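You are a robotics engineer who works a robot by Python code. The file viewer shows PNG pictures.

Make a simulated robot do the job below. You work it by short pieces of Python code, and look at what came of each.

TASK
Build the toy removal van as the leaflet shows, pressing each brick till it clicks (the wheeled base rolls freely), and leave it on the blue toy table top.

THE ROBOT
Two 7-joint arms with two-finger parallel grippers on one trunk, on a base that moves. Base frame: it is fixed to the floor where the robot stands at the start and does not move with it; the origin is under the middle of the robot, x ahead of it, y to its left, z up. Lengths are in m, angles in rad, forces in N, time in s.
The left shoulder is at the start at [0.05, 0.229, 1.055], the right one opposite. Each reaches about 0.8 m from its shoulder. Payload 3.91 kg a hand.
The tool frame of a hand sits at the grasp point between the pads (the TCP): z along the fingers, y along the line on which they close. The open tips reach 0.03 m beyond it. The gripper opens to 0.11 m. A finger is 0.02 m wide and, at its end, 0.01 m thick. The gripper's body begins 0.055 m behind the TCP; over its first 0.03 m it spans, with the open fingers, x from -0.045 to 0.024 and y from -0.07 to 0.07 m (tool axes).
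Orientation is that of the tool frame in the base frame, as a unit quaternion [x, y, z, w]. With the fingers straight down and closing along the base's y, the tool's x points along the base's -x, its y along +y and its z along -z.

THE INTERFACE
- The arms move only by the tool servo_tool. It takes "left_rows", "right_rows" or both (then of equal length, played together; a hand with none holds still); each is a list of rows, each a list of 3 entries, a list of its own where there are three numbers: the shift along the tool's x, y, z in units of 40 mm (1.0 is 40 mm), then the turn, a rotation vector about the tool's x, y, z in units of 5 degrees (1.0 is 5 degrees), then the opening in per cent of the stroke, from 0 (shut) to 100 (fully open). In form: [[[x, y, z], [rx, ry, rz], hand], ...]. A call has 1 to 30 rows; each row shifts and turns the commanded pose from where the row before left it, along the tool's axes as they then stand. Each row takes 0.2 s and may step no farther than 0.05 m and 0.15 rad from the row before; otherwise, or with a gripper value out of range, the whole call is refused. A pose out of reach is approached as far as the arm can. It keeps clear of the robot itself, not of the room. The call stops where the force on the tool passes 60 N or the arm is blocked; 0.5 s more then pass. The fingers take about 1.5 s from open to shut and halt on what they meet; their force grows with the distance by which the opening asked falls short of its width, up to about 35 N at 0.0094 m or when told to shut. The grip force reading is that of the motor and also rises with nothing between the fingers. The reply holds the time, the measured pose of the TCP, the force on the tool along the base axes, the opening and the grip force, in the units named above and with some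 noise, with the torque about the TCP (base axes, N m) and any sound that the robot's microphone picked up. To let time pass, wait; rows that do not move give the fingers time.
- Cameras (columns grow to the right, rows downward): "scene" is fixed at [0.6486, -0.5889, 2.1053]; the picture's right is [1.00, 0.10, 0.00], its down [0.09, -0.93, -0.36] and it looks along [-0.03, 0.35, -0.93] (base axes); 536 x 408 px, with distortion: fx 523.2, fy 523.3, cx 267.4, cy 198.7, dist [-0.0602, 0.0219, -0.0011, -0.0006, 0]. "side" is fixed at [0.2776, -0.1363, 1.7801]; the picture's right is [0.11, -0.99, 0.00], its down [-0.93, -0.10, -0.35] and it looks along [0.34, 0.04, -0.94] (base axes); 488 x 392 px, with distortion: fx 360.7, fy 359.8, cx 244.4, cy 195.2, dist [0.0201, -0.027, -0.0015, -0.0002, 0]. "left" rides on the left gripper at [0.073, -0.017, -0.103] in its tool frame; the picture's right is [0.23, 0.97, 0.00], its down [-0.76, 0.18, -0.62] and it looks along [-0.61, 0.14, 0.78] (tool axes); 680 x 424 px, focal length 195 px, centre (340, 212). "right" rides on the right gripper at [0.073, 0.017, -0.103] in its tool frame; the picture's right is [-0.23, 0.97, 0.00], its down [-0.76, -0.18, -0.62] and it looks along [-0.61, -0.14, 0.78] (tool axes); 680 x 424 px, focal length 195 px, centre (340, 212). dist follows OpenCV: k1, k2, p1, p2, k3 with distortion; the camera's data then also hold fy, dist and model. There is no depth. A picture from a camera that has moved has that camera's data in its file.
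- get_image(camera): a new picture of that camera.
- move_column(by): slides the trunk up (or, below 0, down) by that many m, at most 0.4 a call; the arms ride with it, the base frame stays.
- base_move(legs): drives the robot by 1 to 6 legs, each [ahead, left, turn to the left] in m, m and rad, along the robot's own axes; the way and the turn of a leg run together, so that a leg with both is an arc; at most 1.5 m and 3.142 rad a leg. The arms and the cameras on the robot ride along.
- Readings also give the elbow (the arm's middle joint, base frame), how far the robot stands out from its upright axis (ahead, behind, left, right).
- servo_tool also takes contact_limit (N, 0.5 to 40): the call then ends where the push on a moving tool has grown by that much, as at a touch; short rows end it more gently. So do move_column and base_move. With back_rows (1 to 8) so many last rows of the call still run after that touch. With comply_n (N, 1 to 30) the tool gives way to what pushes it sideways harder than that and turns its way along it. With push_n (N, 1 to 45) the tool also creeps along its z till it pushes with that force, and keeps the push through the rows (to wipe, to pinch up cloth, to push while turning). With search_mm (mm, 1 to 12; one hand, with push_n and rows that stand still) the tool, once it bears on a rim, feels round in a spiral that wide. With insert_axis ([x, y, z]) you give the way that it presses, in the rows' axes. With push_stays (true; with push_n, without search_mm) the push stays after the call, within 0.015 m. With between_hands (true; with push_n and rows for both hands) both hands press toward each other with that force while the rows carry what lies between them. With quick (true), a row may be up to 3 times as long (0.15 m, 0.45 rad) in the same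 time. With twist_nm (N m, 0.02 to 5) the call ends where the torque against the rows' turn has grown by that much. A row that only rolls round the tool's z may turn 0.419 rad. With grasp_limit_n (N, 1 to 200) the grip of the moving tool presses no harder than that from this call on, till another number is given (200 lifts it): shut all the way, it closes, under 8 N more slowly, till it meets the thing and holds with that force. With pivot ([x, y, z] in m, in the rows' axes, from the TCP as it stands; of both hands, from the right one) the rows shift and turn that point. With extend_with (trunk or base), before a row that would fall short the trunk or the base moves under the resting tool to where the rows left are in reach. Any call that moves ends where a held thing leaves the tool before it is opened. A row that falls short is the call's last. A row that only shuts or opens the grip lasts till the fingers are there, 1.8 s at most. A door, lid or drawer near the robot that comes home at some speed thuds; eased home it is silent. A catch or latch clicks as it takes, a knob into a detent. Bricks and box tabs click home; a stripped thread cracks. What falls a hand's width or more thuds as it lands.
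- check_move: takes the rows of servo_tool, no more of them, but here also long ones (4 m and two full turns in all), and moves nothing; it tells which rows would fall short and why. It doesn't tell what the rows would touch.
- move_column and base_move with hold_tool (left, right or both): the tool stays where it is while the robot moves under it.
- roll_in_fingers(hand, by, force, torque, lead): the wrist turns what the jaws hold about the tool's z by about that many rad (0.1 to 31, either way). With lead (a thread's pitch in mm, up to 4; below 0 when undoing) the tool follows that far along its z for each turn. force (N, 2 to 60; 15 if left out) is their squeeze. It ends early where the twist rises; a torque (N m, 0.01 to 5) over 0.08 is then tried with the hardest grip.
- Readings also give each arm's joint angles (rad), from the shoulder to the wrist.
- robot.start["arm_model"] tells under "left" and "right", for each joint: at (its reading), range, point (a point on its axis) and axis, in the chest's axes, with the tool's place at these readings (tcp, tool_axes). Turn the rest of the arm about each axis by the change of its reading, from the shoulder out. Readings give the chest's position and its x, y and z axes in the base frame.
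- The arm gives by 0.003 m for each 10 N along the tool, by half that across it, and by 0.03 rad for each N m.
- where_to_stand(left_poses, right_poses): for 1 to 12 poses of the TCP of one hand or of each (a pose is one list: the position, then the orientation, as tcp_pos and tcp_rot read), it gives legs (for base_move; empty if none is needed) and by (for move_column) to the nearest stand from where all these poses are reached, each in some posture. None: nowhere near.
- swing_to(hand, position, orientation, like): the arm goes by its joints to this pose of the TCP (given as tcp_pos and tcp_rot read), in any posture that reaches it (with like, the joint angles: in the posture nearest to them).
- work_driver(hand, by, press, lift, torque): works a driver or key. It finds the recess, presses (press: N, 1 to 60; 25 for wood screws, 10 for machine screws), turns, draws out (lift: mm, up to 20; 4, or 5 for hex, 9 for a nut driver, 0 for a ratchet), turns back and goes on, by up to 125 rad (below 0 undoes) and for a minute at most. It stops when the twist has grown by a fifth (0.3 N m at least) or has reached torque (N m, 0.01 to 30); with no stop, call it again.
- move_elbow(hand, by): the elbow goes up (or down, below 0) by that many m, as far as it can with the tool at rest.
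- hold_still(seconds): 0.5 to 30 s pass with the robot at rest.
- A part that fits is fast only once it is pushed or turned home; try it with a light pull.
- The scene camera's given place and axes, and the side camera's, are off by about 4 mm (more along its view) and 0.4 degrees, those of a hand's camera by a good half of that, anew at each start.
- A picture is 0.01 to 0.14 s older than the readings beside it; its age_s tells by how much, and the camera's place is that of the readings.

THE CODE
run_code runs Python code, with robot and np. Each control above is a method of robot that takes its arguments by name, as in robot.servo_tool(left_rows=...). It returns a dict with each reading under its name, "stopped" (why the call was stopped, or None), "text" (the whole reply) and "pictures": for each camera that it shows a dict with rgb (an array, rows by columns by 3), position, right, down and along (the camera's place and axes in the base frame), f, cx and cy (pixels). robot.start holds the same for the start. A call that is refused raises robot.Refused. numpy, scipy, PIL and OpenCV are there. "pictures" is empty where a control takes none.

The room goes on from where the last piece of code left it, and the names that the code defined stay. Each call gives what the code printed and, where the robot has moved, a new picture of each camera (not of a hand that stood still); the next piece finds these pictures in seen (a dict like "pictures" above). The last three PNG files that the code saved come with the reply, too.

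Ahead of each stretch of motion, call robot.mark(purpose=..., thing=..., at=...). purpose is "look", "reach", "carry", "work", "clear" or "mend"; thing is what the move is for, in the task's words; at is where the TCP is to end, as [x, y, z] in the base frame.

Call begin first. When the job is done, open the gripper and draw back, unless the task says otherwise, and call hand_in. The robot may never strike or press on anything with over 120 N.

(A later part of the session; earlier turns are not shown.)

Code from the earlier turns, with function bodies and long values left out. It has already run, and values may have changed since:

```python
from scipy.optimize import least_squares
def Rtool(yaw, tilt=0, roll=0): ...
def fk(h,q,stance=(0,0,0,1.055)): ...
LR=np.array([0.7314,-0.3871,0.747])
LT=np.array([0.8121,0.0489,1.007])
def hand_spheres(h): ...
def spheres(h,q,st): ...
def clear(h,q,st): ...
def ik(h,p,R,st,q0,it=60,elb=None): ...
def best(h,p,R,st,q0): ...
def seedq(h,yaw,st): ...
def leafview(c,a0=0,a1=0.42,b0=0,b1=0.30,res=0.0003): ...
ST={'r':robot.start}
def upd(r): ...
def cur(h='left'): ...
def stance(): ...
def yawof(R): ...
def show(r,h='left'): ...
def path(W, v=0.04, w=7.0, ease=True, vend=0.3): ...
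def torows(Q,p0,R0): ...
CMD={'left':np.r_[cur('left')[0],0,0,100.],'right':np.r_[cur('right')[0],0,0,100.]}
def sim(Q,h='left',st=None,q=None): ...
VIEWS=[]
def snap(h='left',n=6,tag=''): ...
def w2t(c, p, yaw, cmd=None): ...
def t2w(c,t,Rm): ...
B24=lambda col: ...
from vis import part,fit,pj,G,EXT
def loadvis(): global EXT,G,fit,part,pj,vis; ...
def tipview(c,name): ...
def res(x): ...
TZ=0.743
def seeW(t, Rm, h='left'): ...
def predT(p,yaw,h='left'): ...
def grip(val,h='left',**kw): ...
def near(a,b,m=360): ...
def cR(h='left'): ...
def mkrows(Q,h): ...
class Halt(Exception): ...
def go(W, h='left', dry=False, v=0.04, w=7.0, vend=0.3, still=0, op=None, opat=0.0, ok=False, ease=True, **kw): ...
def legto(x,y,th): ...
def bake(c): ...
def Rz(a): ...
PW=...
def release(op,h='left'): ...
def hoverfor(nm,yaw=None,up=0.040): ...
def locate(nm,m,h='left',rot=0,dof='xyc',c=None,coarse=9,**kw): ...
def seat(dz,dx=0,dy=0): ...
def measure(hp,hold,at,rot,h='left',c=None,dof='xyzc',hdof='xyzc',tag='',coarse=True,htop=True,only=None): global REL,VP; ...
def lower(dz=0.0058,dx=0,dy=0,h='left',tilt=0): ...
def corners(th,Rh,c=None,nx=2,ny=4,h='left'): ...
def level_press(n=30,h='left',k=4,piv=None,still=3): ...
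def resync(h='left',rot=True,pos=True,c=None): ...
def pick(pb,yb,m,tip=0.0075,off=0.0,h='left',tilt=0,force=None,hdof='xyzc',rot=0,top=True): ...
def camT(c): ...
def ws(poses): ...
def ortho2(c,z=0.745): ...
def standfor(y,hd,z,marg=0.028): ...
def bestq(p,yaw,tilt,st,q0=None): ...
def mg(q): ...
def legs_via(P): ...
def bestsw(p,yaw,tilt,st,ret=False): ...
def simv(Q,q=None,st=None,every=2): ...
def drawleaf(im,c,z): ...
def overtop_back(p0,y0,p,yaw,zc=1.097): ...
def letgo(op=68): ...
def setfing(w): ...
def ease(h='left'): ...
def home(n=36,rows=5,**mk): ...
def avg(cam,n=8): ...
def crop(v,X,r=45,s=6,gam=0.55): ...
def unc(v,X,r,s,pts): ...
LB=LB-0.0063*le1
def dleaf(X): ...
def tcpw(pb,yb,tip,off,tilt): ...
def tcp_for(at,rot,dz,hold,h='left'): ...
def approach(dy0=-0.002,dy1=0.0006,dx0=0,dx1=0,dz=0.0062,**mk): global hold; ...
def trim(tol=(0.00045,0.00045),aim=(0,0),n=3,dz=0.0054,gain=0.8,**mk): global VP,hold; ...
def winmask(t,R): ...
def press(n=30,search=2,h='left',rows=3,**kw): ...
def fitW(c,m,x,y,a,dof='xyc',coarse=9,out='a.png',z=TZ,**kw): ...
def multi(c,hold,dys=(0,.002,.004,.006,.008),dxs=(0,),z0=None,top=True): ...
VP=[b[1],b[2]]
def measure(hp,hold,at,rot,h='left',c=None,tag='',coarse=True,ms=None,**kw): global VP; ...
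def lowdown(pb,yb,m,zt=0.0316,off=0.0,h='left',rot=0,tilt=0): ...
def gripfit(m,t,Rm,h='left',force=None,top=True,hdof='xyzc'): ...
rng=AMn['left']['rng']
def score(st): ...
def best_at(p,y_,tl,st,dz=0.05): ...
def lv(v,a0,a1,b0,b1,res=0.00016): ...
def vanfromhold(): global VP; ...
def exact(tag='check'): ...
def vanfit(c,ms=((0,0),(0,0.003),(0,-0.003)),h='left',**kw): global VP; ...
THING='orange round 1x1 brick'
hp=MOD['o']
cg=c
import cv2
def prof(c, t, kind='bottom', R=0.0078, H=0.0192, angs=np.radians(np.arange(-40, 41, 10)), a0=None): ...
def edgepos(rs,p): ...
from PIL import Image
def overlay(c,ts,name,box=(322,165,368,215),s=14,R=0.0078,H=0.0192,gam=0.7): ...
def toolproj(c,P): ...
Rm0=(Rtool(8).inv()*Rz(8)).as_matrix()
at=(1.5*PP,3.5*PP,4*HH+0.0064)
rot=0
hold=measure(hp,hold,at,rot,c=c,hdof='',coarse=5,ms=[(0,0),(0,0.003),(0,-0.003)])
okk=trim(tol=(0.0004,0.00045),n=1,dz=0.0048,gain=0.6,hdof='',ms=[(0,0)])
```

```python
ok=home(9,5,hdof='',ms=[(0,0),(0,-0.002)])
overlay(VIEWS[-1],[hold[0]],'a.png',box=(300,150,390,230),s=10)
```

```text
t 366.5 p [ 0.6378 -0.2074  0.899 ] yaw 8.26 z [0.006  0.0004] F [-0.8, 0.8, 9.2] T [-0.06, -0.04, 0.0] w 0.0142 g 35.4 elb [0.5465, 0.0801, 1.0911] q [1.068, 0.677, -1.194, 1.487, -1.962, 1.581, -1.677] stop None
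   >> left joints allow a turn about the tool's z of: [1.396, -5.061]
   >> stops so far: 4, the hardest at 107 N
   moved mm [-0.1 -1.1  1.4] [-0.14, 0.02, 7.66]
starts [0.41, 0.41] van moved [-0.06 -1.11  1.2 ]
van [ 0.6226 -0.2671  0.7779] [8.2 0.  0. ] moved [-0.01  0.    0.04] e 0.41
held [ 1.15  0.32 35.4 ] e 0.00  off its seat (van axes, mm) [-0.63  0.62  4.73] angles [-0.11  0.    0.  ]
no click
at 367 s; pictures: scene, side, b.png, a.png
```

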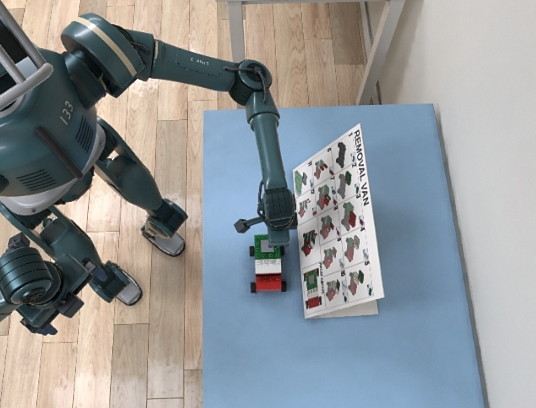

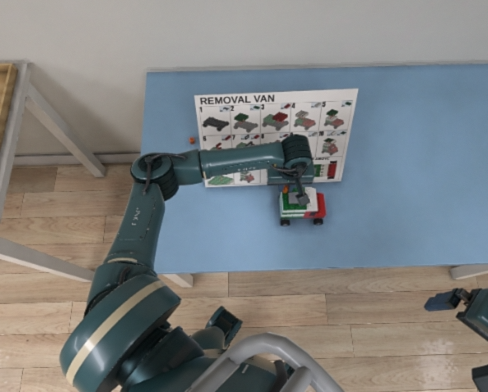

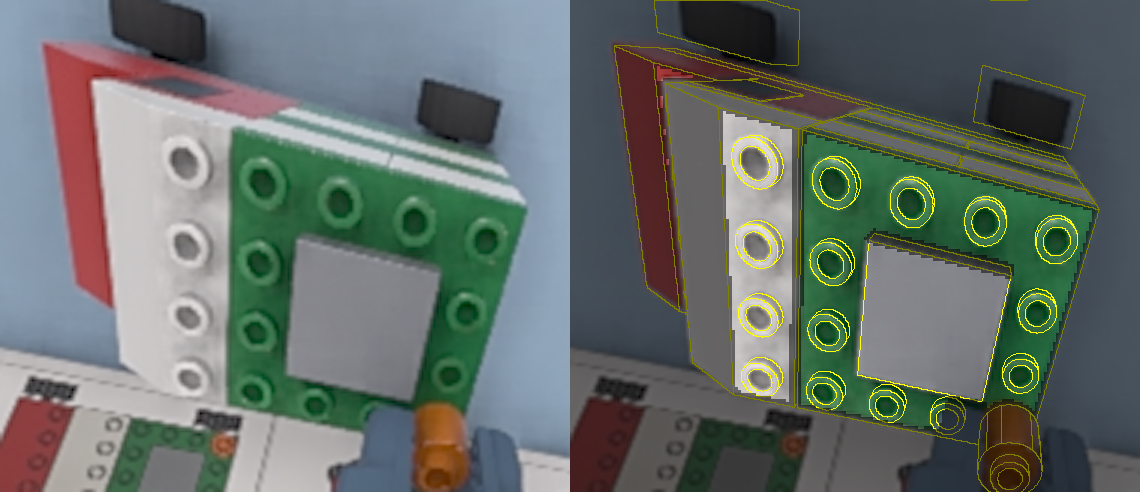

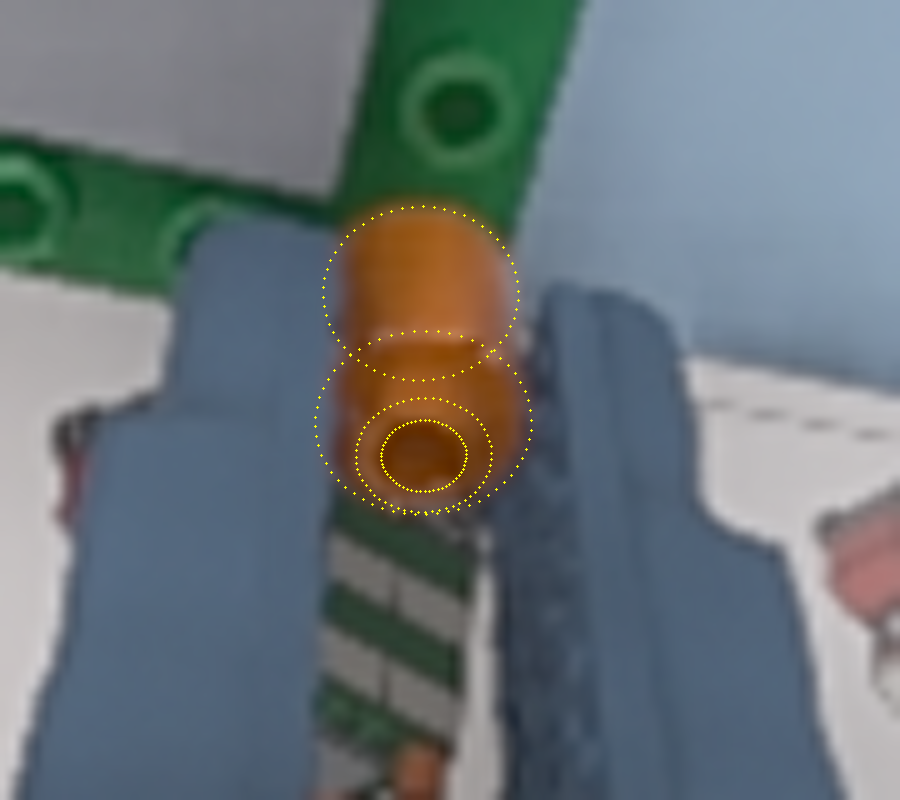

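```python
hold=(np.array([0.78,0.36,36.05])/1000,Rm0)
ease()
p=cur()[0]; print(CMD['left'])
robot.mark(purpose='mend',thing=THING,at=list(CMD['left'][:3]+[0,0,0.0015]))
q=CMD['left'][:3]+[0,0,0.0012]
go([(*q,CMD['left'][3],0)],v=0.002,ease=False)
hold=measure(hp,hold,at,rot,hdof='',coarse=3,ms=[(0,0)],tag='o1 lifted')
```

```text
t 367.2 p [ 0.6379 -0.2064  0.897 ] yaw 8.15 z [0.0017 0.0041] F [-0.7, -1.0, 1.9] T [-0.04, -0.01, -0.01] w 0.0142 g 34.7 elb [0.5465, 0.0801, 1.0911] q [1.07, 0.677, -1.196, 1.489, -1.96, 1.587, -1.676] stop None
   >> left joints allow a turn about the tool's z of: [1.396, -5.061]
   >> stops so far: 4, the hardest at 107 N
   moved mm [ 0.1  1.  -2. ] [-0.13, 0.07, 4.98]
[ 0.63891498 -0.20683698  0.89920862  8.09290639  0.          0.        ]
t 367.6 p [ 0.6391 -0.2068  0.8981] yaw 8.26 z [0.0014 0.0081] F [0.3, -0.1, -0.3] T [-0.02, 0.01, 0.01] w 0.0142 g 35.2 elb [0.5467, 0.0796, 1.0938] q [1.073, 0.677, -1.196, 1.487, -1.958, 1.588, -1.679] stop None
   >> left joints allow a turn about the tool's z of: [1.396, -5.061]
   >> stops so far: 4, the hardest at 107 N
   err mm [ 0.19  0.04 -2.31] rot [ 0.47 -0.08  0.17]
starts [0.67] van moved [-0.96  0.76  0.6 ]
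van [ 0.6216 -0.2662  0.7768] [8.28 0.   0.  ] moved [-0.06  0.06 -1.7 ] e 0.44
held [ 0.78  0.36 36.05] e 0.00  off its seat (van axes, mm) [0.96 0.65 4.38] angles [-0.18  0.    0.  ]
at 368 s; pictures: scene, side, b.png
```

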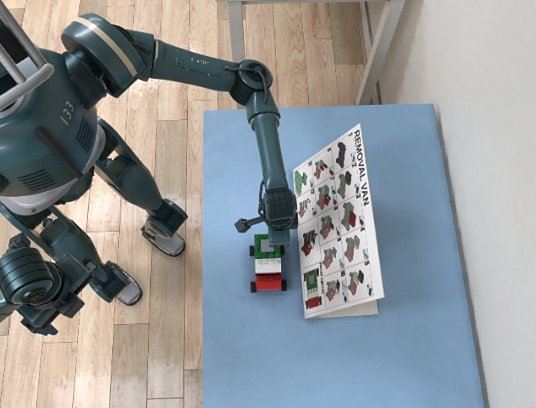

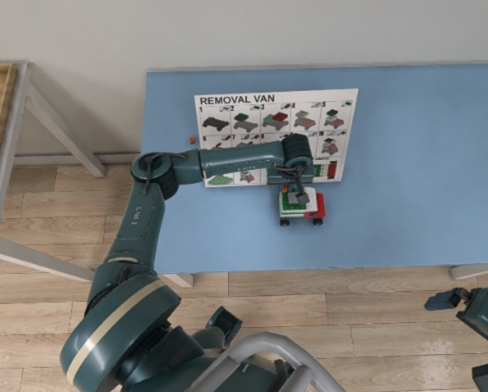

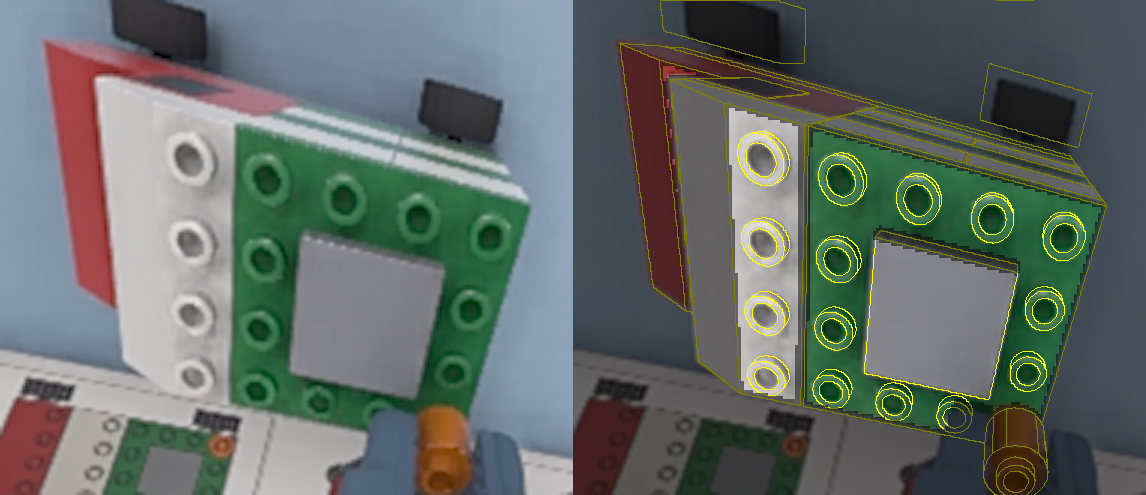

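```python
okk=trim(tol=(0.00038,0.00038),n=2,dz=0.0050,gain=0.8,hdof='',ms=[(0,0)])
print(okk,REL)
if np.hypot(*REL[:2])<0.00048:
    ok=home(9,5,hdof='',ms=[(0,0),(0,-0.002)])
```

```text
t 368.1 p [ 0.6373 -0.2066  0.8998] yaw 8.15 z [0.0016 0.0061] F [-0.9, 1.1, -0.5] T [0.02, 0.01, 0.03] w 0.0142 g 34.9 elb [0.5467, 0.0796, 1.0938] q [1.072, 0.677, -1.196, 1.491, -1.958, 1.59, -1.676] stop None
   >> left joints allow a turn about the tool's z of: [1.396, -5.061]
   >> stops so far: 4, the hardest at 107 N
   err mm [-0.93  0.86 -1.05] rot [ 0.35 -0.09  0.05]
starts [0.43] van moved [ 0.51 -0.14 -0.21]
van [ 0.6221 -0.2664  0.7766] [8.27 0.   0.  ] moved [ 0.01  0.   -0.01] e 0.43
held [ 0.78  0.36 36.05] e 0.00  off its seat (van axes, mm) [-0.3   0.34  5.03] angles [-0.18  0.    0.  ]
True [-0.00030253  0.00034397  0.00503424]
t 369.5 p [ 0.6386 -0.2075  0.8953] yaw 8.15 z [0.004  0.0003] F [0.2, 0.0, 9.9] T [0.02, 0.05, 0.01] w 0.0142 g 35.4 elb [0.5446, 0.0795, 1.0906] q [1.065, 0.674, -1.199, 1.477, -1.965, 1.573, -1.681] stop None
   >> left joints allow a turn about the tool's z of: [1.396, -5.061]
   >> heard: click
   >> stops so far: 4, the hardest at 107 N
   moved mm [ 1.3 -0.9 -4.5] [0.4, -0.1, 5.17]
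starts [0.42, 0.42] van moved [ 0.68 -0.82  0.47]
van [ 0.6227 -0.2672  0.7771] [8.18 0.   0.  ] moved [-0.   -0.    0.05] e 0.42
held [ 0.78  0.36 36.05] e 0.00  off its seat (van axes, mm) [0.21 0.22 0.02] angles [-0.09  0.    0.  ]
CLICK
at 370 s; pictures: scene, left, side, b.png
```

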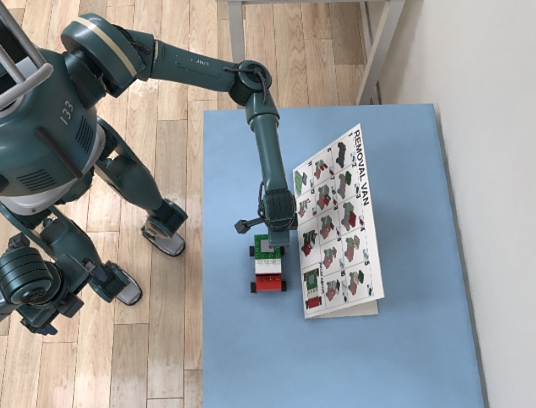

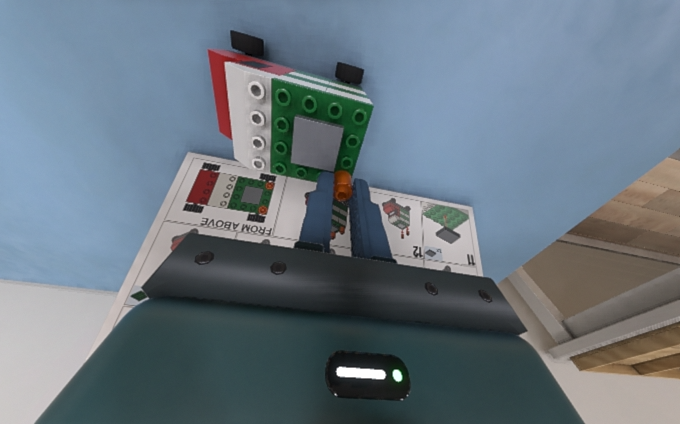

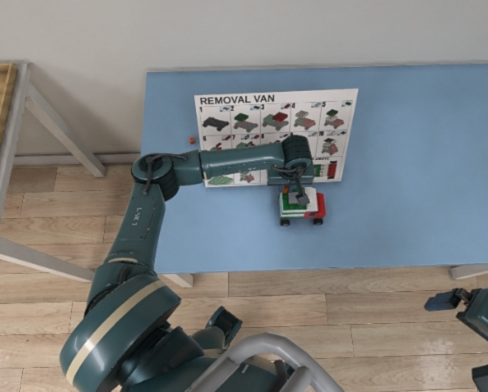

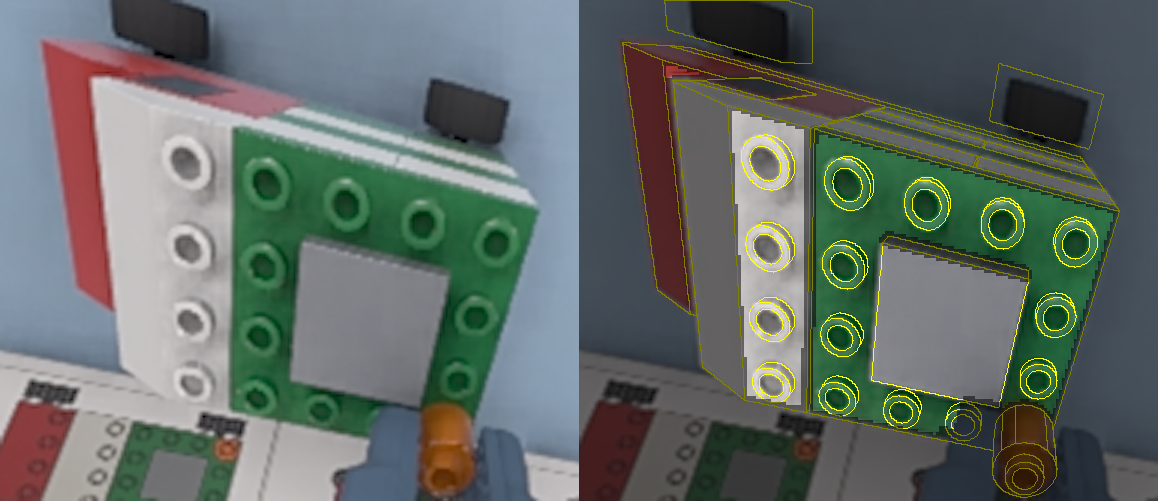

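```python
co1=VIEWS[-1]; HO1=np.array([0.99,0.14,36.07])/1000
st=stance(); print(st, ST['r']['right_tcp_pos'], ST['r']['right_elbow'])
print(LB,LR,LT)
po2=np.array([0.817,0.097,TZ+0.007])
for zc in (1.21,1.16,1.13,1.10,1.07):
    s2=(st[0],st[1],st[2],zc); out=[]
    for y_ in (235,250,265,280):
        for tl in (0,-6,-11):
            b=best_at(po2,y_,tl,s2); 
            if len(b)>2: out.append((round(float(b[0]),2),y_,tl,b[1],b[2]))
    print(zc,sorted(out,reverse=True)[:8])
```

```text
(0.0878, -0.1097, np.float64(-0.585506353115939), 1.2076) [0.3045, -0.4656, 1.231] [0.0858, -0.6173, 1.2818]
[0.66399783 0.03121978 0.747     ] [ 0.7314 -0.3871  0.747 ] [0.8121 0.0489 1.007 ]
1.21 [(0.13, 280, -6, 0.13, 0.013), (0.1, 280, -11, 0.1, 0.026)]
1.16 [(0.4, 265, -11, 0.41, 0.04), (0.26, 280, -11, 0.58, 0.026), (0.24, 265, -6, 0.5, 0.024), (0.23, 250, -6, 0.4, 0.023), (0.21, 235, -6, 0.28, 0.021), (0.13, 280, -6, 0.58, 0.013), (-0.04, 280, 0, 0.57, -0.004), (-0.04, 265, 0, 0.57, -0.004)]
1.13 [(0.4, 265, -11, 0.57, 0.04), (0.4, 250, -11, 0.4, 0.045), (0.26, 280, -11, 0.69, 0.026), (0.24, 265, -6, 0.63, 0.024), (0.23, 250, -6, 0.56, 0.023), (0.21, 235, -6, 0.48, 0.021), (0.13, 280, -6, 0.51, 0.013), (-0.04, 280, 0, 0.65, -0.004)]
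1.1 [(0.45, 250, -11, 0.53, 0.045), (0.4, 265, -11, 0.44, 0.04), (0.37, 235, -11, 0.37, 0.043), (0.26, 280, -11, 0.49, 0.026), (0.24, 265, -6, 0.6, 0.024), (0.23, 250, -6, 0.57, 0.023), (0.21, 235, -6, 0.53, 0.021), (0.13, 280, -6, 0.44, 0.013)]
1.07 [(0.45, 250, -11, 0.54, 0.045), (0.43, 235, -11, 0.48, 0.043), (0.4, 265, -11, 0.54, 0.04), (0.26, 280, -11, 0.42, 0.026), (0.24, 265, -6, 0.53, 0.024), (0.23, 250, -6, 0.5, 0.023), (0.21, 235, -6, 0.47, 0.021), (0.13, 280, -6, 0.36, 0.013)]
at 370 s; pictures: none, as the robot has not moved
```

```python
YO,TLO=255,-11
def Qof(p0,Ws):
    W=[list(x)+[0]*(5-len(x))+[0] for x in Ws]; return path([np.r_[p0[:5],0]]+W,0.04,7.0)
p0=CMD['left'].copy()
ph2=tcpw((0.817,0.097,TZ),YO,0.007,0,TLO)-Rtool(YO,TLO).apply([0,0,0.04]); pg2=tcpw((0.817,0.097,TZ),YO,0.007,0,TLO); print(ph2,pg2)
W1=[(p0[0],p0[1],0.93,8,0),(0.60,-0.10,0.95,50,0),(0.60,0.07,0.95,140,0),(0.67,0.16,0.95,215,-5),(0.745,0.165,0.945,YO,TLO)]
Q1=Qof(p0,W1); print(len(Q1)); q=simv(Q1,every=4)
s2=(st[0],st[1],st[2],st[3]-0.10)
p1=np.r_[Q1[-1][:5]]; p1[2]-=0.10
Q2=Qof(p1,[(*ph2,YO,TLO),(*pg2,YO,TLO)]); q=simv(Q2,q=q,st=s2,every=1)
pv=VP[0]+Rz(VP[1]).apply([-0.024,0.056,0.0832+0.015])
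pv=pv-Rtool(8,TLO).apply([0,0,0.036]); print(pv)
Q3=Qof(Q2[-1],[(*ph2,YO,TLO),(0.745,0.165,0.85,YO-10,TLO),(0.63,0.13,0.88,185,TLO),(0.57,0.02,0.91,100,TLO),(0.575,-0.13,0.93,30,TLO),(*pv,8,TLO)]); print(len(Q3)); q=simv(Q3,q=q,st=s2,every=4)
```

```text
[0.82038287 0.10962505 0.81724146] [0.81840747 0.10225276 0.77797637]
39
0 [ 0.64  -0.208  0.896  8.093] q [ 1.07  0.67 -1.2   1.47 -1.96  1.58 -1.69] elb [0.544 0.077 1.092] cl 0.106 e 0.0000
4 [ 0.617 -0.16   0.947 25.887] q [ 1.06  0.85 -1.11  1.73 -1.89  1.68 -1.31] elb [0.541 0.129 1.109] cl 0.133 e 0.0000
8 [ 0.6   -0.092  0.95  53.653] q [ 0.95  1.07 -1.03  1.93 -1.84  1.65 -0.85] elb [0.518 0.197 1.121] cl 0.125 e 0.0000
12 [ 6.0000e-01 -3.3000e-02  9.5000e-01  8.1418e+01] q [ 0.86  1.27 -0.98  2.01 -1.79  1.57 -0.46] elb [0.491 0.247 1.146] cl 0.107 e 0.0000
16 [6.00000e-01 2.00000e-02 9.50000e-01 1.09183e+02] q [ 0.78  1.46 -0.97  2.05 -1.72  1.45 -0.08] elb [0.462 0.284 1.179] cl 0.099 e 0.0000
20 [6.00000e-01 6.50000e-02 9.50000e-01 1.36948e+02] q [ 0.74  1.62 -0.99  2.05 -1.66  1.33  0.29] elb [0.436 0.307 1.213] cl 0.120 e 0.0000
24 [6.11000e-01 1.08000e-01 9.50000e-01 1.64699e+02] q [ 0.72  1.71 -1.03  1.98 -1.59  1.26  0.62] elb [0.419 0.317 1.234] cl 0.118 e 0.0000
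28 [6.40000e-01 1.45000e-01 9.50000e-01 1.92383e+02] q [ 0.72  1.71 -1.03  1.8  -1.5   1.28  0.91] elb [0.42  0.316 1.233] cl 0.107 e 0.0000
32 [6.77000e-01 1.61000e-01 9.50000e-01 2.20018e+02] q [ 0.74  1.63 -1.    1.59 -1.44  1.34  1.23] elb [0.434 0.308 1.215] cl 0.087 e 0.0000
36 [7.28000e-01 1.65000e-01 9.46000e-01 2.47256e+02] q [ 0.79  1.48 -0.95  1.3  -1.42  1.41  1.53] elb [0.459 0.287 1.184] cl 0.066 e 0.0000
38 [7.45e-01 1.65e-01 9.45e-01 2.55e+02] q [ 0.82  1.43 -0.94  1.21 -1.43  1.42  1.62] elb [0.468 0.279 1.175] cl 0.065 e 0.0000
0 [7.45e-01 1.65e-01 8.45e-01 2.55e+02] q [ 0.82  1.43 -0.94  1.21 -1.43  1.42  1.62] elb [0.468 0.279 1.075] cl 0.076 e 0.0000
1 [7.62e-01 1.54e-01 8.44e-01 2.55e+02] q [ 0.87  1.35 -0.92  1.12 -1.49  1.47  1.6 ] elb [0.482 0.262 1.062] cl 0.070 e 0.0000
2 [7.92e-01 1.35e-01 8.39e-01 2.55e+02] q [ 0.97  1.2  -0.91  0.93 -1.6   1.52  1.55] elb [0.506 0.227 1.045] cl 0.054 e 0.0000
3 [8.19e-01 1.13e-01 8.23e-01 2.55e+02] q [ 1.08  1.03 -0.93  0.68 -1.69  1.52  1.47] elb [0.53  0.18  1.036] cl 0.047 e 0.0000
4 [8.20e-01 1.04e-01 7.96e-01 2.55e+02] q [ 1.05  0.98 -0.94  0.62 -1.69  1.47  1.45] elb [0.533 0.167 1.025] cl 0.042 e 0.0000
5 [8.18e-01 1.02e-01 7.78e-01 2.55e+02] q [ 1.03  0.95 -0.94  0.59 -1.69  1.44  1.43] elb [0.533 0.162 1.018] cl 0.045 e 0.0000
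[ 0.58422205 -0.21614452  0.91061467]
40
0 [8.18e-01 1.02e-01 7.78e-01 2.55e+02] q [ 1.03  0.95 -0.94  0.59 -1.69  1.44  1.43] elb [0.533 0.162 1.018] cl 0.045 e 0.0000
4 [7.49000e-01 1.64000e-01 8.49000e-01 2.45934e+02] q [ 0.81  1.38 -0.87  1.15 -1.48  1.49  1.45] elb [0.474 0.271 1.067] cl 0.066 e 0.0000
8 [6.75000e-01 1.54000e-01 8.68000e-01 2.18028e+02] q [ 0.71  1.6  -0.91  1.53 -1.36  1.45  1.16] elb [0.438 0.305 1.111] cl 0.064 e 0.0000
12 [6.36000e-01 1.34000e-01 8.78000e-01 1.90121e+02] q [ 0.71  1.65 -0.91  1.73 -1.39  1.5   0.84] elb [0.43  0.31  1.123] cl 0.081 e 0.0000
16 [6.06000e-01 1.08000e-01 8.89000e-01 1.62214e+02] q [ 0.73  1.64 -0.87  1.89 -1.47  1.59  0.54] elb [0.432 0.309 1.12 ] cl 0.073 e 0.0000
20 [5.83000e-01 7.30000e-02 8.99000e-01 1.34307e+02] q [ 0.76  1.56 -0.83  2.04 -1.56  1.7   0.27] elb [0.446 0.299 1.103] cl 0.103 e 0.0000
24 [5.700e-01 3.000e-02 9.080e-01 1.064e+02] q [ 0.82  1.41 -0.81  2.13 -1.66  1.84 -0.02] elb [0.471 0.275 1.073] cl 0.104 e 0.0000
28 [ 5.7000e-01 -1.7000e-02  9.1800e-01  7.8493e+01] q [ 0.91  1.22 -0.83  2.15 -1.76  1.96 -0.37] elb [0.5   0.235 1.044] cl 0.114 e 0.0000
32 [ 0.573 -0.076  0.927 50.586] q [ 1.06  1.05 -0.95  2.12 -1.83  1.99 -0.74] elb [0.528 0.186 1.036] cl 0.134 e 0.0000
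36 [ 0.577 -0.155  0.927 22.68 ] q [ 1.16  0.83 -1.04  2.   -1.93  1.96 -1.15] elb [0.549 0.119 1.027] cl 0.156 e 0.0000
39 [ 0.584 -0.216  0.911  8.   ] q [ 1.19  0.67 -1.12  1.84 -2.    1.88 -1.4 ] elb [0.554 0.07  1.022] cl 0.159 e 0.0000
at 370 s; pictures: none, as the robot has not moved
```

```python
print(np.round(rng,2))
letgo(36)
p0=CMD['left'].copy()
W1=[(p0[0],p0[1],0.93,8,0),(0.60,-0.10,0.95,50,0),(0.60,0.07,0.95,140,0),(0.67,0.16,0.95,215,-5),(0.745,0.165,0.945,YO,TLO)]
Q=go(W1,dry=True,w=8.3)
rows=mkrows(Q,'left'); print(len(rows))
print(robot.check_move(left_rows=rows[:30])['text'])
```

```text
[[-1.15  2.97]
 [-0.4   2.57]
 [-2.57  2.57]
 [ 0.03  2.51]
 [-2.86  2.86]
 [-2.01  2.01]
 [-3.    3.  ]]
t 370.2 p [ 0.6382 -0.2053  0.8931] yaw 8.26 z [0.0037 0.0043] F [1.3, 0.4, 2.8] T [-0.06, -0.02, 0.01] w 0.0142 g 35.0 elb [0.5473, 0.0793, 1.0895] q [1.065, 0.675, -1.199, 1.482, -1.963, 1.576, -1.679] stop None
   >> left joints allow a turn about the tool's z of: [1.396, -5.061]
   >> stops so far: 4, the hardest at 107 N
   moved mm [-0.4  2.2 -2.2] [1.36, 0.22, 4.77]
t 370.9 p [ 0.6381 -0.2052  0.8928] yaw 8.26 z [0.0037 0.0043] F [0.6, 0.1, 0.6] T [0.0, 0.0, -0.01] w 0.0395 g 0.1 elb [0.5473, 0.0793, 1.0895] q [1.065, 0.677, -1.199, 1.484, -1.963, 1.576, -1.679] stop None
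   >> left joints allow a turn about the tool's z of: [1.396, -5.061]
   >> stops so far: 4, the hardest at 107 N
33 rows; model (np.float64(0.064), 32, np.float64(0.0), array([ 0.81,  1.44, -0.94,  1.22, -1.42,  1.41,  1.62]))
33
every row is in reach
at 371 s; pictures: scene, left, side
```

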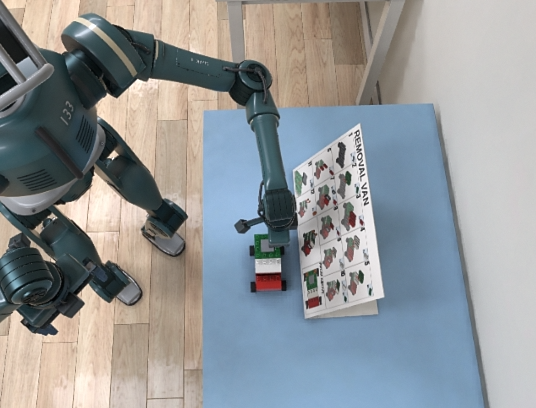

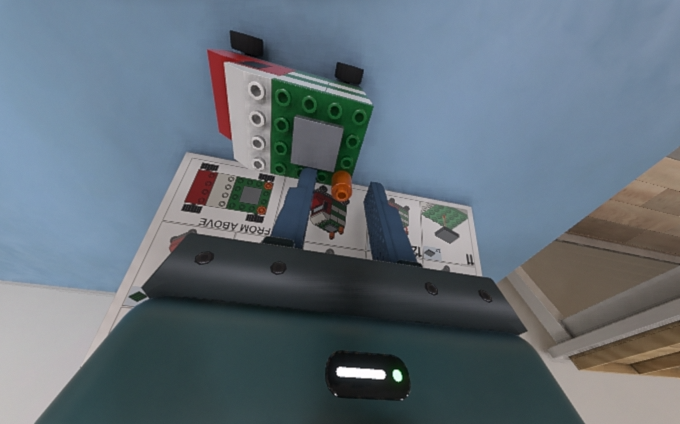

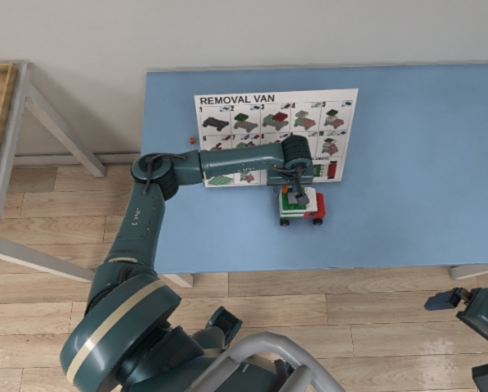

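```python
print(np.round(Q[:5],4))
d=Q[:,:3]-Q[0,:3]; assert all((np.hypot(x[0],x[1])<0.005) or x[2]>0.024 for x in d[:6])
THING='second orange round 1x1 brick'
robot.mark(purpose='reach',thing=THING,at=list(ph2))
go(W1,w=8.3)
z0=cur()[0][2]
r=upd(robot.move_column(by=-0.10)); show(r); CMD['left'][2]-=0.10; print(cur()[0]-CMD['left'][:3], stance())
c=snap('left',n=6,tag='o2 far')
print(fitW(c,hp,0.817,0.097,0,dof='xy',coarse=9))
```

```text
[[ 0.6381 -0.2052  0.8928  8.0929  0.     36.    ]
 [ 0.6381 -0.2052  0.9137  8.015   0.     36.    ]
 [ 0.6333 -0.1955  0.9385 11.6566  0.     36.    ]
 [ 0.6235 -0.1744  0.944  19.7626  0.     36.    ]
 [ 0.6147 -0.1536  0.9469 27.8696  0.     36.    ]]
t 378.6 p [0.7421 0.163  0.9498] yaw -104.76 z [-0.0474 -0.1798] F [0.3, 1.3, 0.5] T [0.01, -0.01, 0.04] w 0.0395 g 0.2 elb [0.4681, 0.2833, 1.1767] q [0.763, 1.44, -0.876, 1.239, -1.435, 1.422, 1.641] stop None
   >> left joints allow a turn about the tool's z of: [4.538, -1.222]
   >> stops so far: 4, the hardest at 107 N
   err mm [-2.9 -2.   4.8] rot [ 0.28 -0.07  0.24]
t 380.3 p [0.7425 0.1633 0.8495] yaw -104.86 z [-0.0476 -0.1798] F [-0.4, -0.3, 0.4] T [-0.02, -0.02, -0.03] w 0.0395 g 0.0 elb [0.467, 0.2811, 1.0798] q [0.827, 1.45, -0.955, 1.244, -1.419, 1.41, 1.639] stop None
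   >> stops so far: 4, the hardest at 107 N
[-0.0025 -0.0017  0.0045] (0.0882, -0.1101, np.float64(-0.585506353115939), 1.1073)
(array([0.81856202, 0.09360025, 0.743     ]), np.float64(0.0), 0.5005201697349548)
at 380 s; pictures: scene, right, left, side, a.png
```

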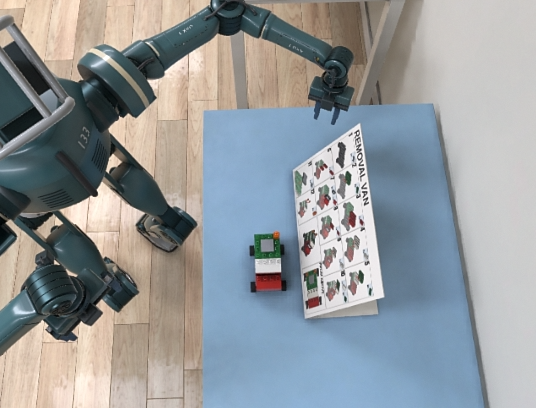

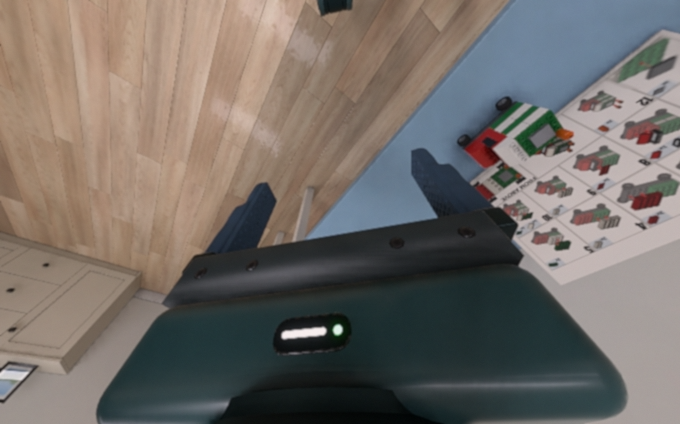

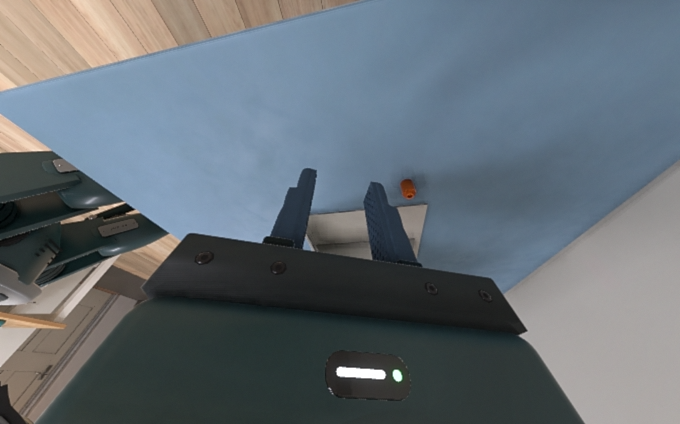

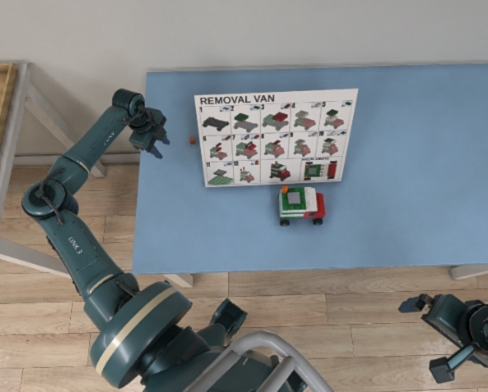

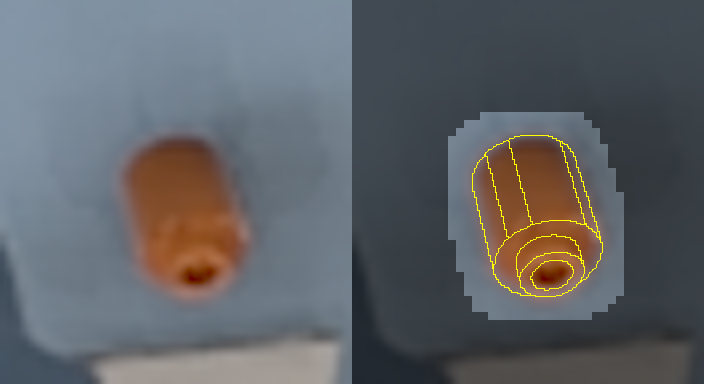

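```python
pt,Rt=camT(c)
def bpT(c,uv,z):
    pt,Rt=camT(c)
    f=lambda x: toolproj(c,Rt.inv().apply(np.array([x[0],x[1],z])-pt))[0]-uv
    return least_squares(f,[0.8,0.08]).x
print('foot',bpT(c,np.array([428,205]),0.746),bpT(c,np.array([312,215]),0.746))
print('camT-reading',pt-cur()[0])
PW['o2']=(0.8186,0.0940,255.0)
pg2=tcpw((0.8186,0.0940,TZ),YO,0.007,0,TLO); ph2=pg2-Rtool(YO,TLO).apply([0,0,0.036])
Q=go([(0.79,0.135,0.838,YO,TLO),(*ph2,YO,TLO),(*pg2,YO,TLO)],dry=True)
robot.mark(purpose='reach',thing=THING,at=list(ph2))
go([(0.79,0.135,0.838,YO,TLO),(*ph2,YO,TLO)],v=0.02)
pb,yb=locate('o2',hp,dof='xy')
```

```text
foot [0.85631041 0.05689721] [0.69066559 0.03280607]
camT-reading [-0.00032411 -0.00016086 -0.00085587]
5 rows; model (np.float64(0.04), 4, np.float64(0.0), array([ 1.04,  0.95, -0.96,  0.58, -1.68,  1.43,  1.43]))
every row is in reach
t 382.1 p [0.8202 0.1046 0.818 ] yaw -104.87 z [-0.0504 -0.1795] F [0.7, 0.4, 0.4] T [0.01, 0.0, -0.02] w 0.0395 g 0.1 elb [0.5344, 0.1781, 1.0345] q [1.075, 1.023, -0.963, 0.7, -1.676, 1.503, 1.496] stop None
   >> left joints allow a turn about the tool's z of: [4.363, -1.396]
   >> stops so far: 4, the hardest at 107 N
   err mm [-1.59 -1.29  4.69] rot [0.29 0.08 0.13]
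o2 at [0.8204 0.0945 0.7392] yaw 255.00 e 0.53 free z [0.8203 0.0943 0.7389] gap 0.40
at 382 s; pictures: scene, left, side, a.png
```

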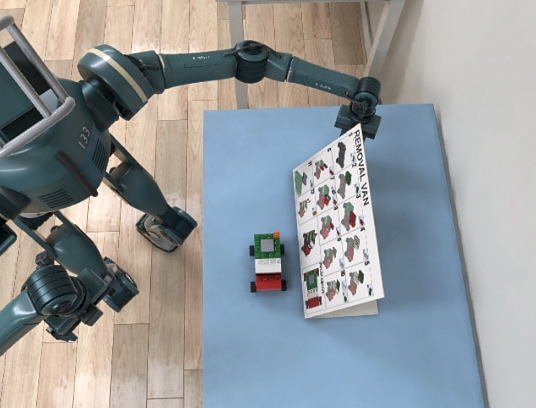

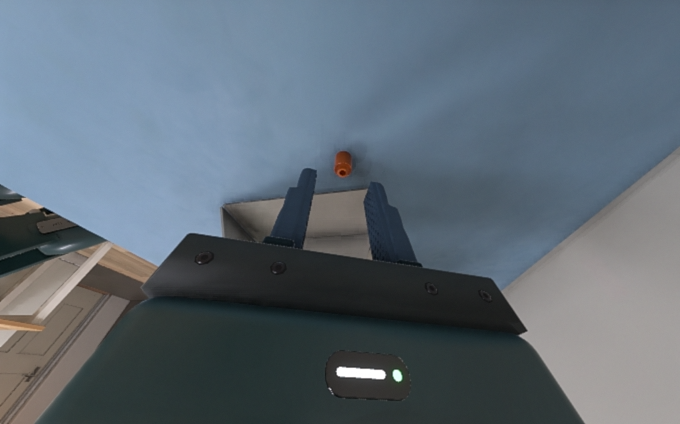

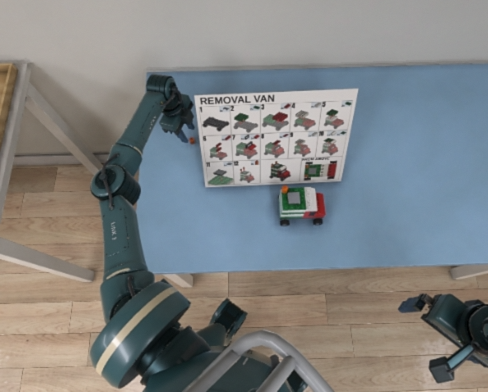

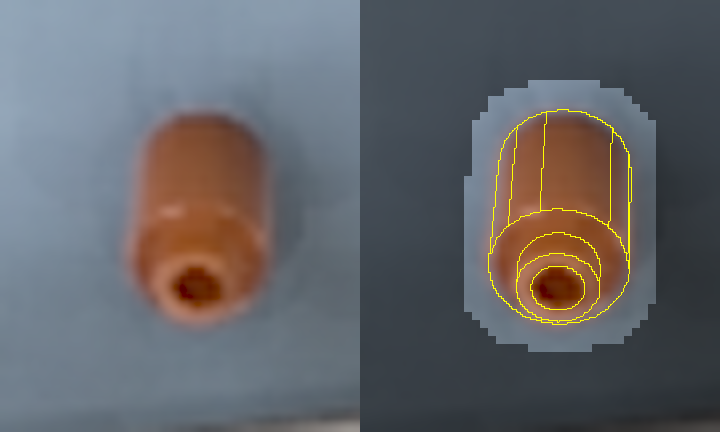

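```python
tgt=tcpw(pb,YO,0.0072,0,TLO)
robot.mark(purpose='reach',thing=THING,at=list(tgt))
mid=tgt-Rtool(YO,TLO).apply([0,0,0.6*(CMD['left'][2]-tgt[2])])
go([(*mid,YO,TLO),(*tgt,YO,TLO)],v=0.005,contact_limit=3,ease=False)
c=snap('left',n=8,tag='o2 low'); clow2=c
t,Rm=predT(pb,YO,'left')
t,Rm,e=fit(c,hp,t,Rm,'xyz',out='a.png',coarse=4,it=6); print(np.round(t*1000,2),e)
t2,Rm2,e2=fit(c,hp,t,Rm,'xyz',out='b.png',coarse=False,top=True); print(np.round(t2*1000,2),e2)
pt,Rt=camT(c); print(pt,cur()[0],'table in tool by reading',cur()[1].inv().apply([0,0,TZ-cur()[0][2]]), 'want',np.round(Rtool(YO,TLO).inv().apply(pb-tgt)*1000,2))
print('brick z by reading',(cur()[0]+cur()[1].apply(t))[2],(cur()[0]+cur()[1].apply(t2))[2])
```

```text
t 384.1 p [0.8209 0.0992 0.7779] yaw -104.87 z [-0.0504 -0.1795] F [0.8, 0.4, 0.5] T [-0.02, -0.01, 0.0] w 0.0395 g 0.1 elb [0.5371, 0.162, 1.0188] q [1.033, 0.955, -0.97, 0.602, -1.674, 1.428, 1.449] stop None
   >> left joints allow a turn about the tool's z of: [4.363, -1.571]
   >> stops so far: 4, the hardest at 107 N
   err mm [-0.9  -0.57  3.53] rot [0.29 0.08 0.13]
[ 0.88 -0.36 34.38] 0.5230311751365662
[ 1.48 -0.47 33.51] 0.3327259421348572
[0.82129475 0.09804088 0.77704327] [0.8209 0.0992 0.7779] table in tool by reading [6.50480639e-03 9.36269857e-05 3.42883177e-02] want [ 1.37  0.   35.57]
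brick z by reading 0.7439588938266476 0.7447063223276338
at 384 s; pictures: scene, left, side, a.png, b.png
```

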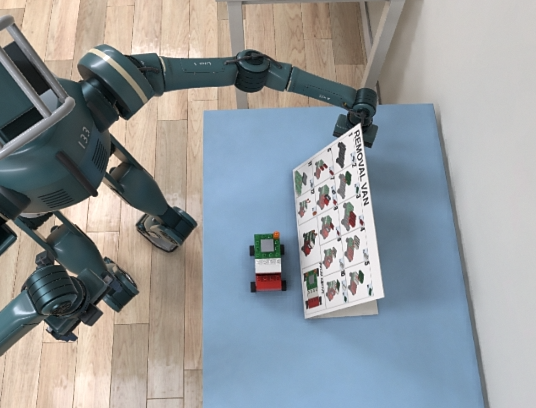

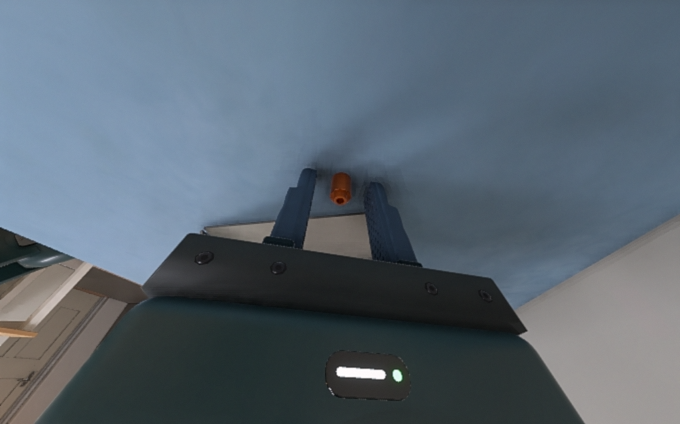

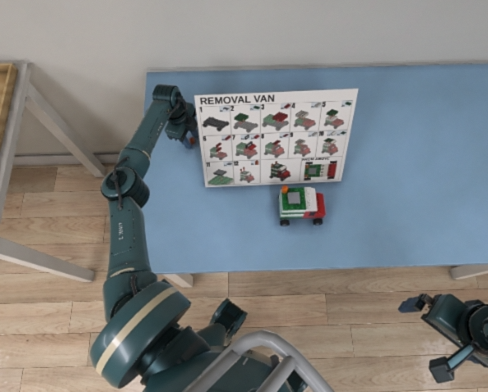

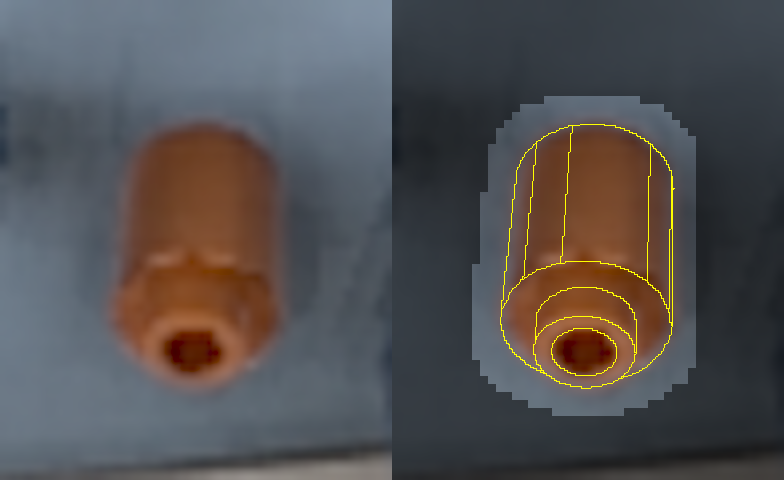

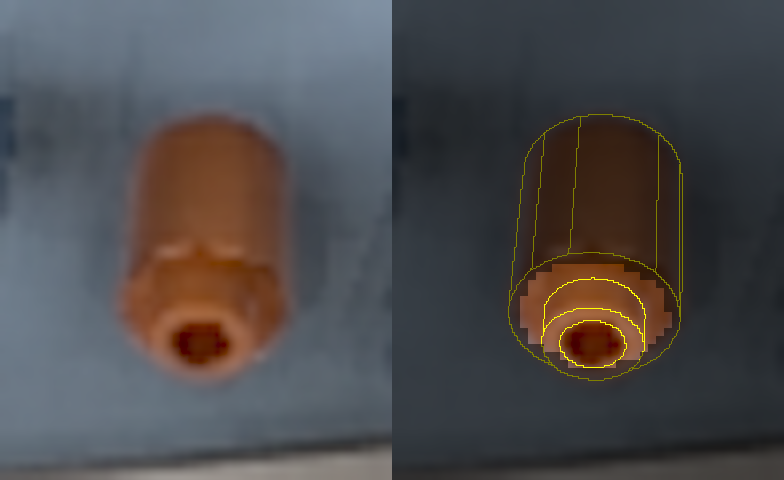

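```python
r=grip(0)
c=snap('left',n=10,tag='o2 gripped'); cg2=c
Rm=(cur()[1].inv()*Rz(YO)).as_matrix(); print(np.round(Rm,3))
Rm=(Rtool(YO,TLO+0.25).inv()*Rz(YO)).as_matrix(); print(np.round(Rm,3))
t=np.array([0.001,0.0001,0.0345])
t,Rm,e=fit(c,hp,t,Rm,'xyz',out='a.png',coarse=False,it=8); print(np.round(t*1000,2),e)
def overlay2(c,poses,name,box=(322,165,368,215),s=14,R=0.0078,H=0.0192,gam=0.7):
    x0,y0,x1,y1=box; out=[]
    for cc,t,Rm in poses:
        im=cv2.resize(cc['rgb'][y0:y1,x0:x1].astype(np.float32),None,fx=s,fy=s,interpolation=cv2.INTER_CUBIC); im=np.ascontiguousarray((255*np.clip(im/255,0,1)**gam).astype(np.uint8))
        a=np.linspace(0,2*np.pi,60)
        for r_,z_ in ((R,0),(R,H),(0.0048,H+0.004),(0.003,H+0.004)):
            uv=toolproj(cc,t+np.c_[r_*np.cos(a),r_*np.sin(a),np.full(60,z_)]@Rm.T)
            for u in uv: cv2.circle(im,tuple(np.round((u-[x0,y0]+0.5)*s-0.5).astype(int).tolist()),1,(255,255,0),-1)
        out.append(im)
    Image.fromarray(np.hstack(out)).save(name)
overlay2(c,[(cg,HO1,Rm0),(cg2,t,Rm)],'b.png')
```

```text
t 384.9 p [0.8209 0.0991 0.778 ] yaw -104.87 z [-0.0504 -0.1795] F [0.0, 0.0, -0.5] T [0.03, 0.0, -0.01] w 0.0142 g 34.8 elb [0.5371, 0.162, 1.0188] q [1.033, 0.955, -0.97, 0.604, -1.674, 1.428, 1.449] stop None
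   >> left joints allow a turn about the tool's z of: [4.363, -1.571]
   >> stops so far: 4, the hardest at 107 N
[[-0.982 -0.003 -0.186]
 [-0.002  1.    -0.003]
 [ 0.186 -0.002 -0.982]]
[[-0.982  0.    -0.187]
 [-0.     1.     0.   ]
 [ 0.187  0.    -0.982]]
[ 1.65 -0.2  33.5 ] 0.5604022741317749
at 385 s; pictures: scene, left, side, a.png, b.png
```

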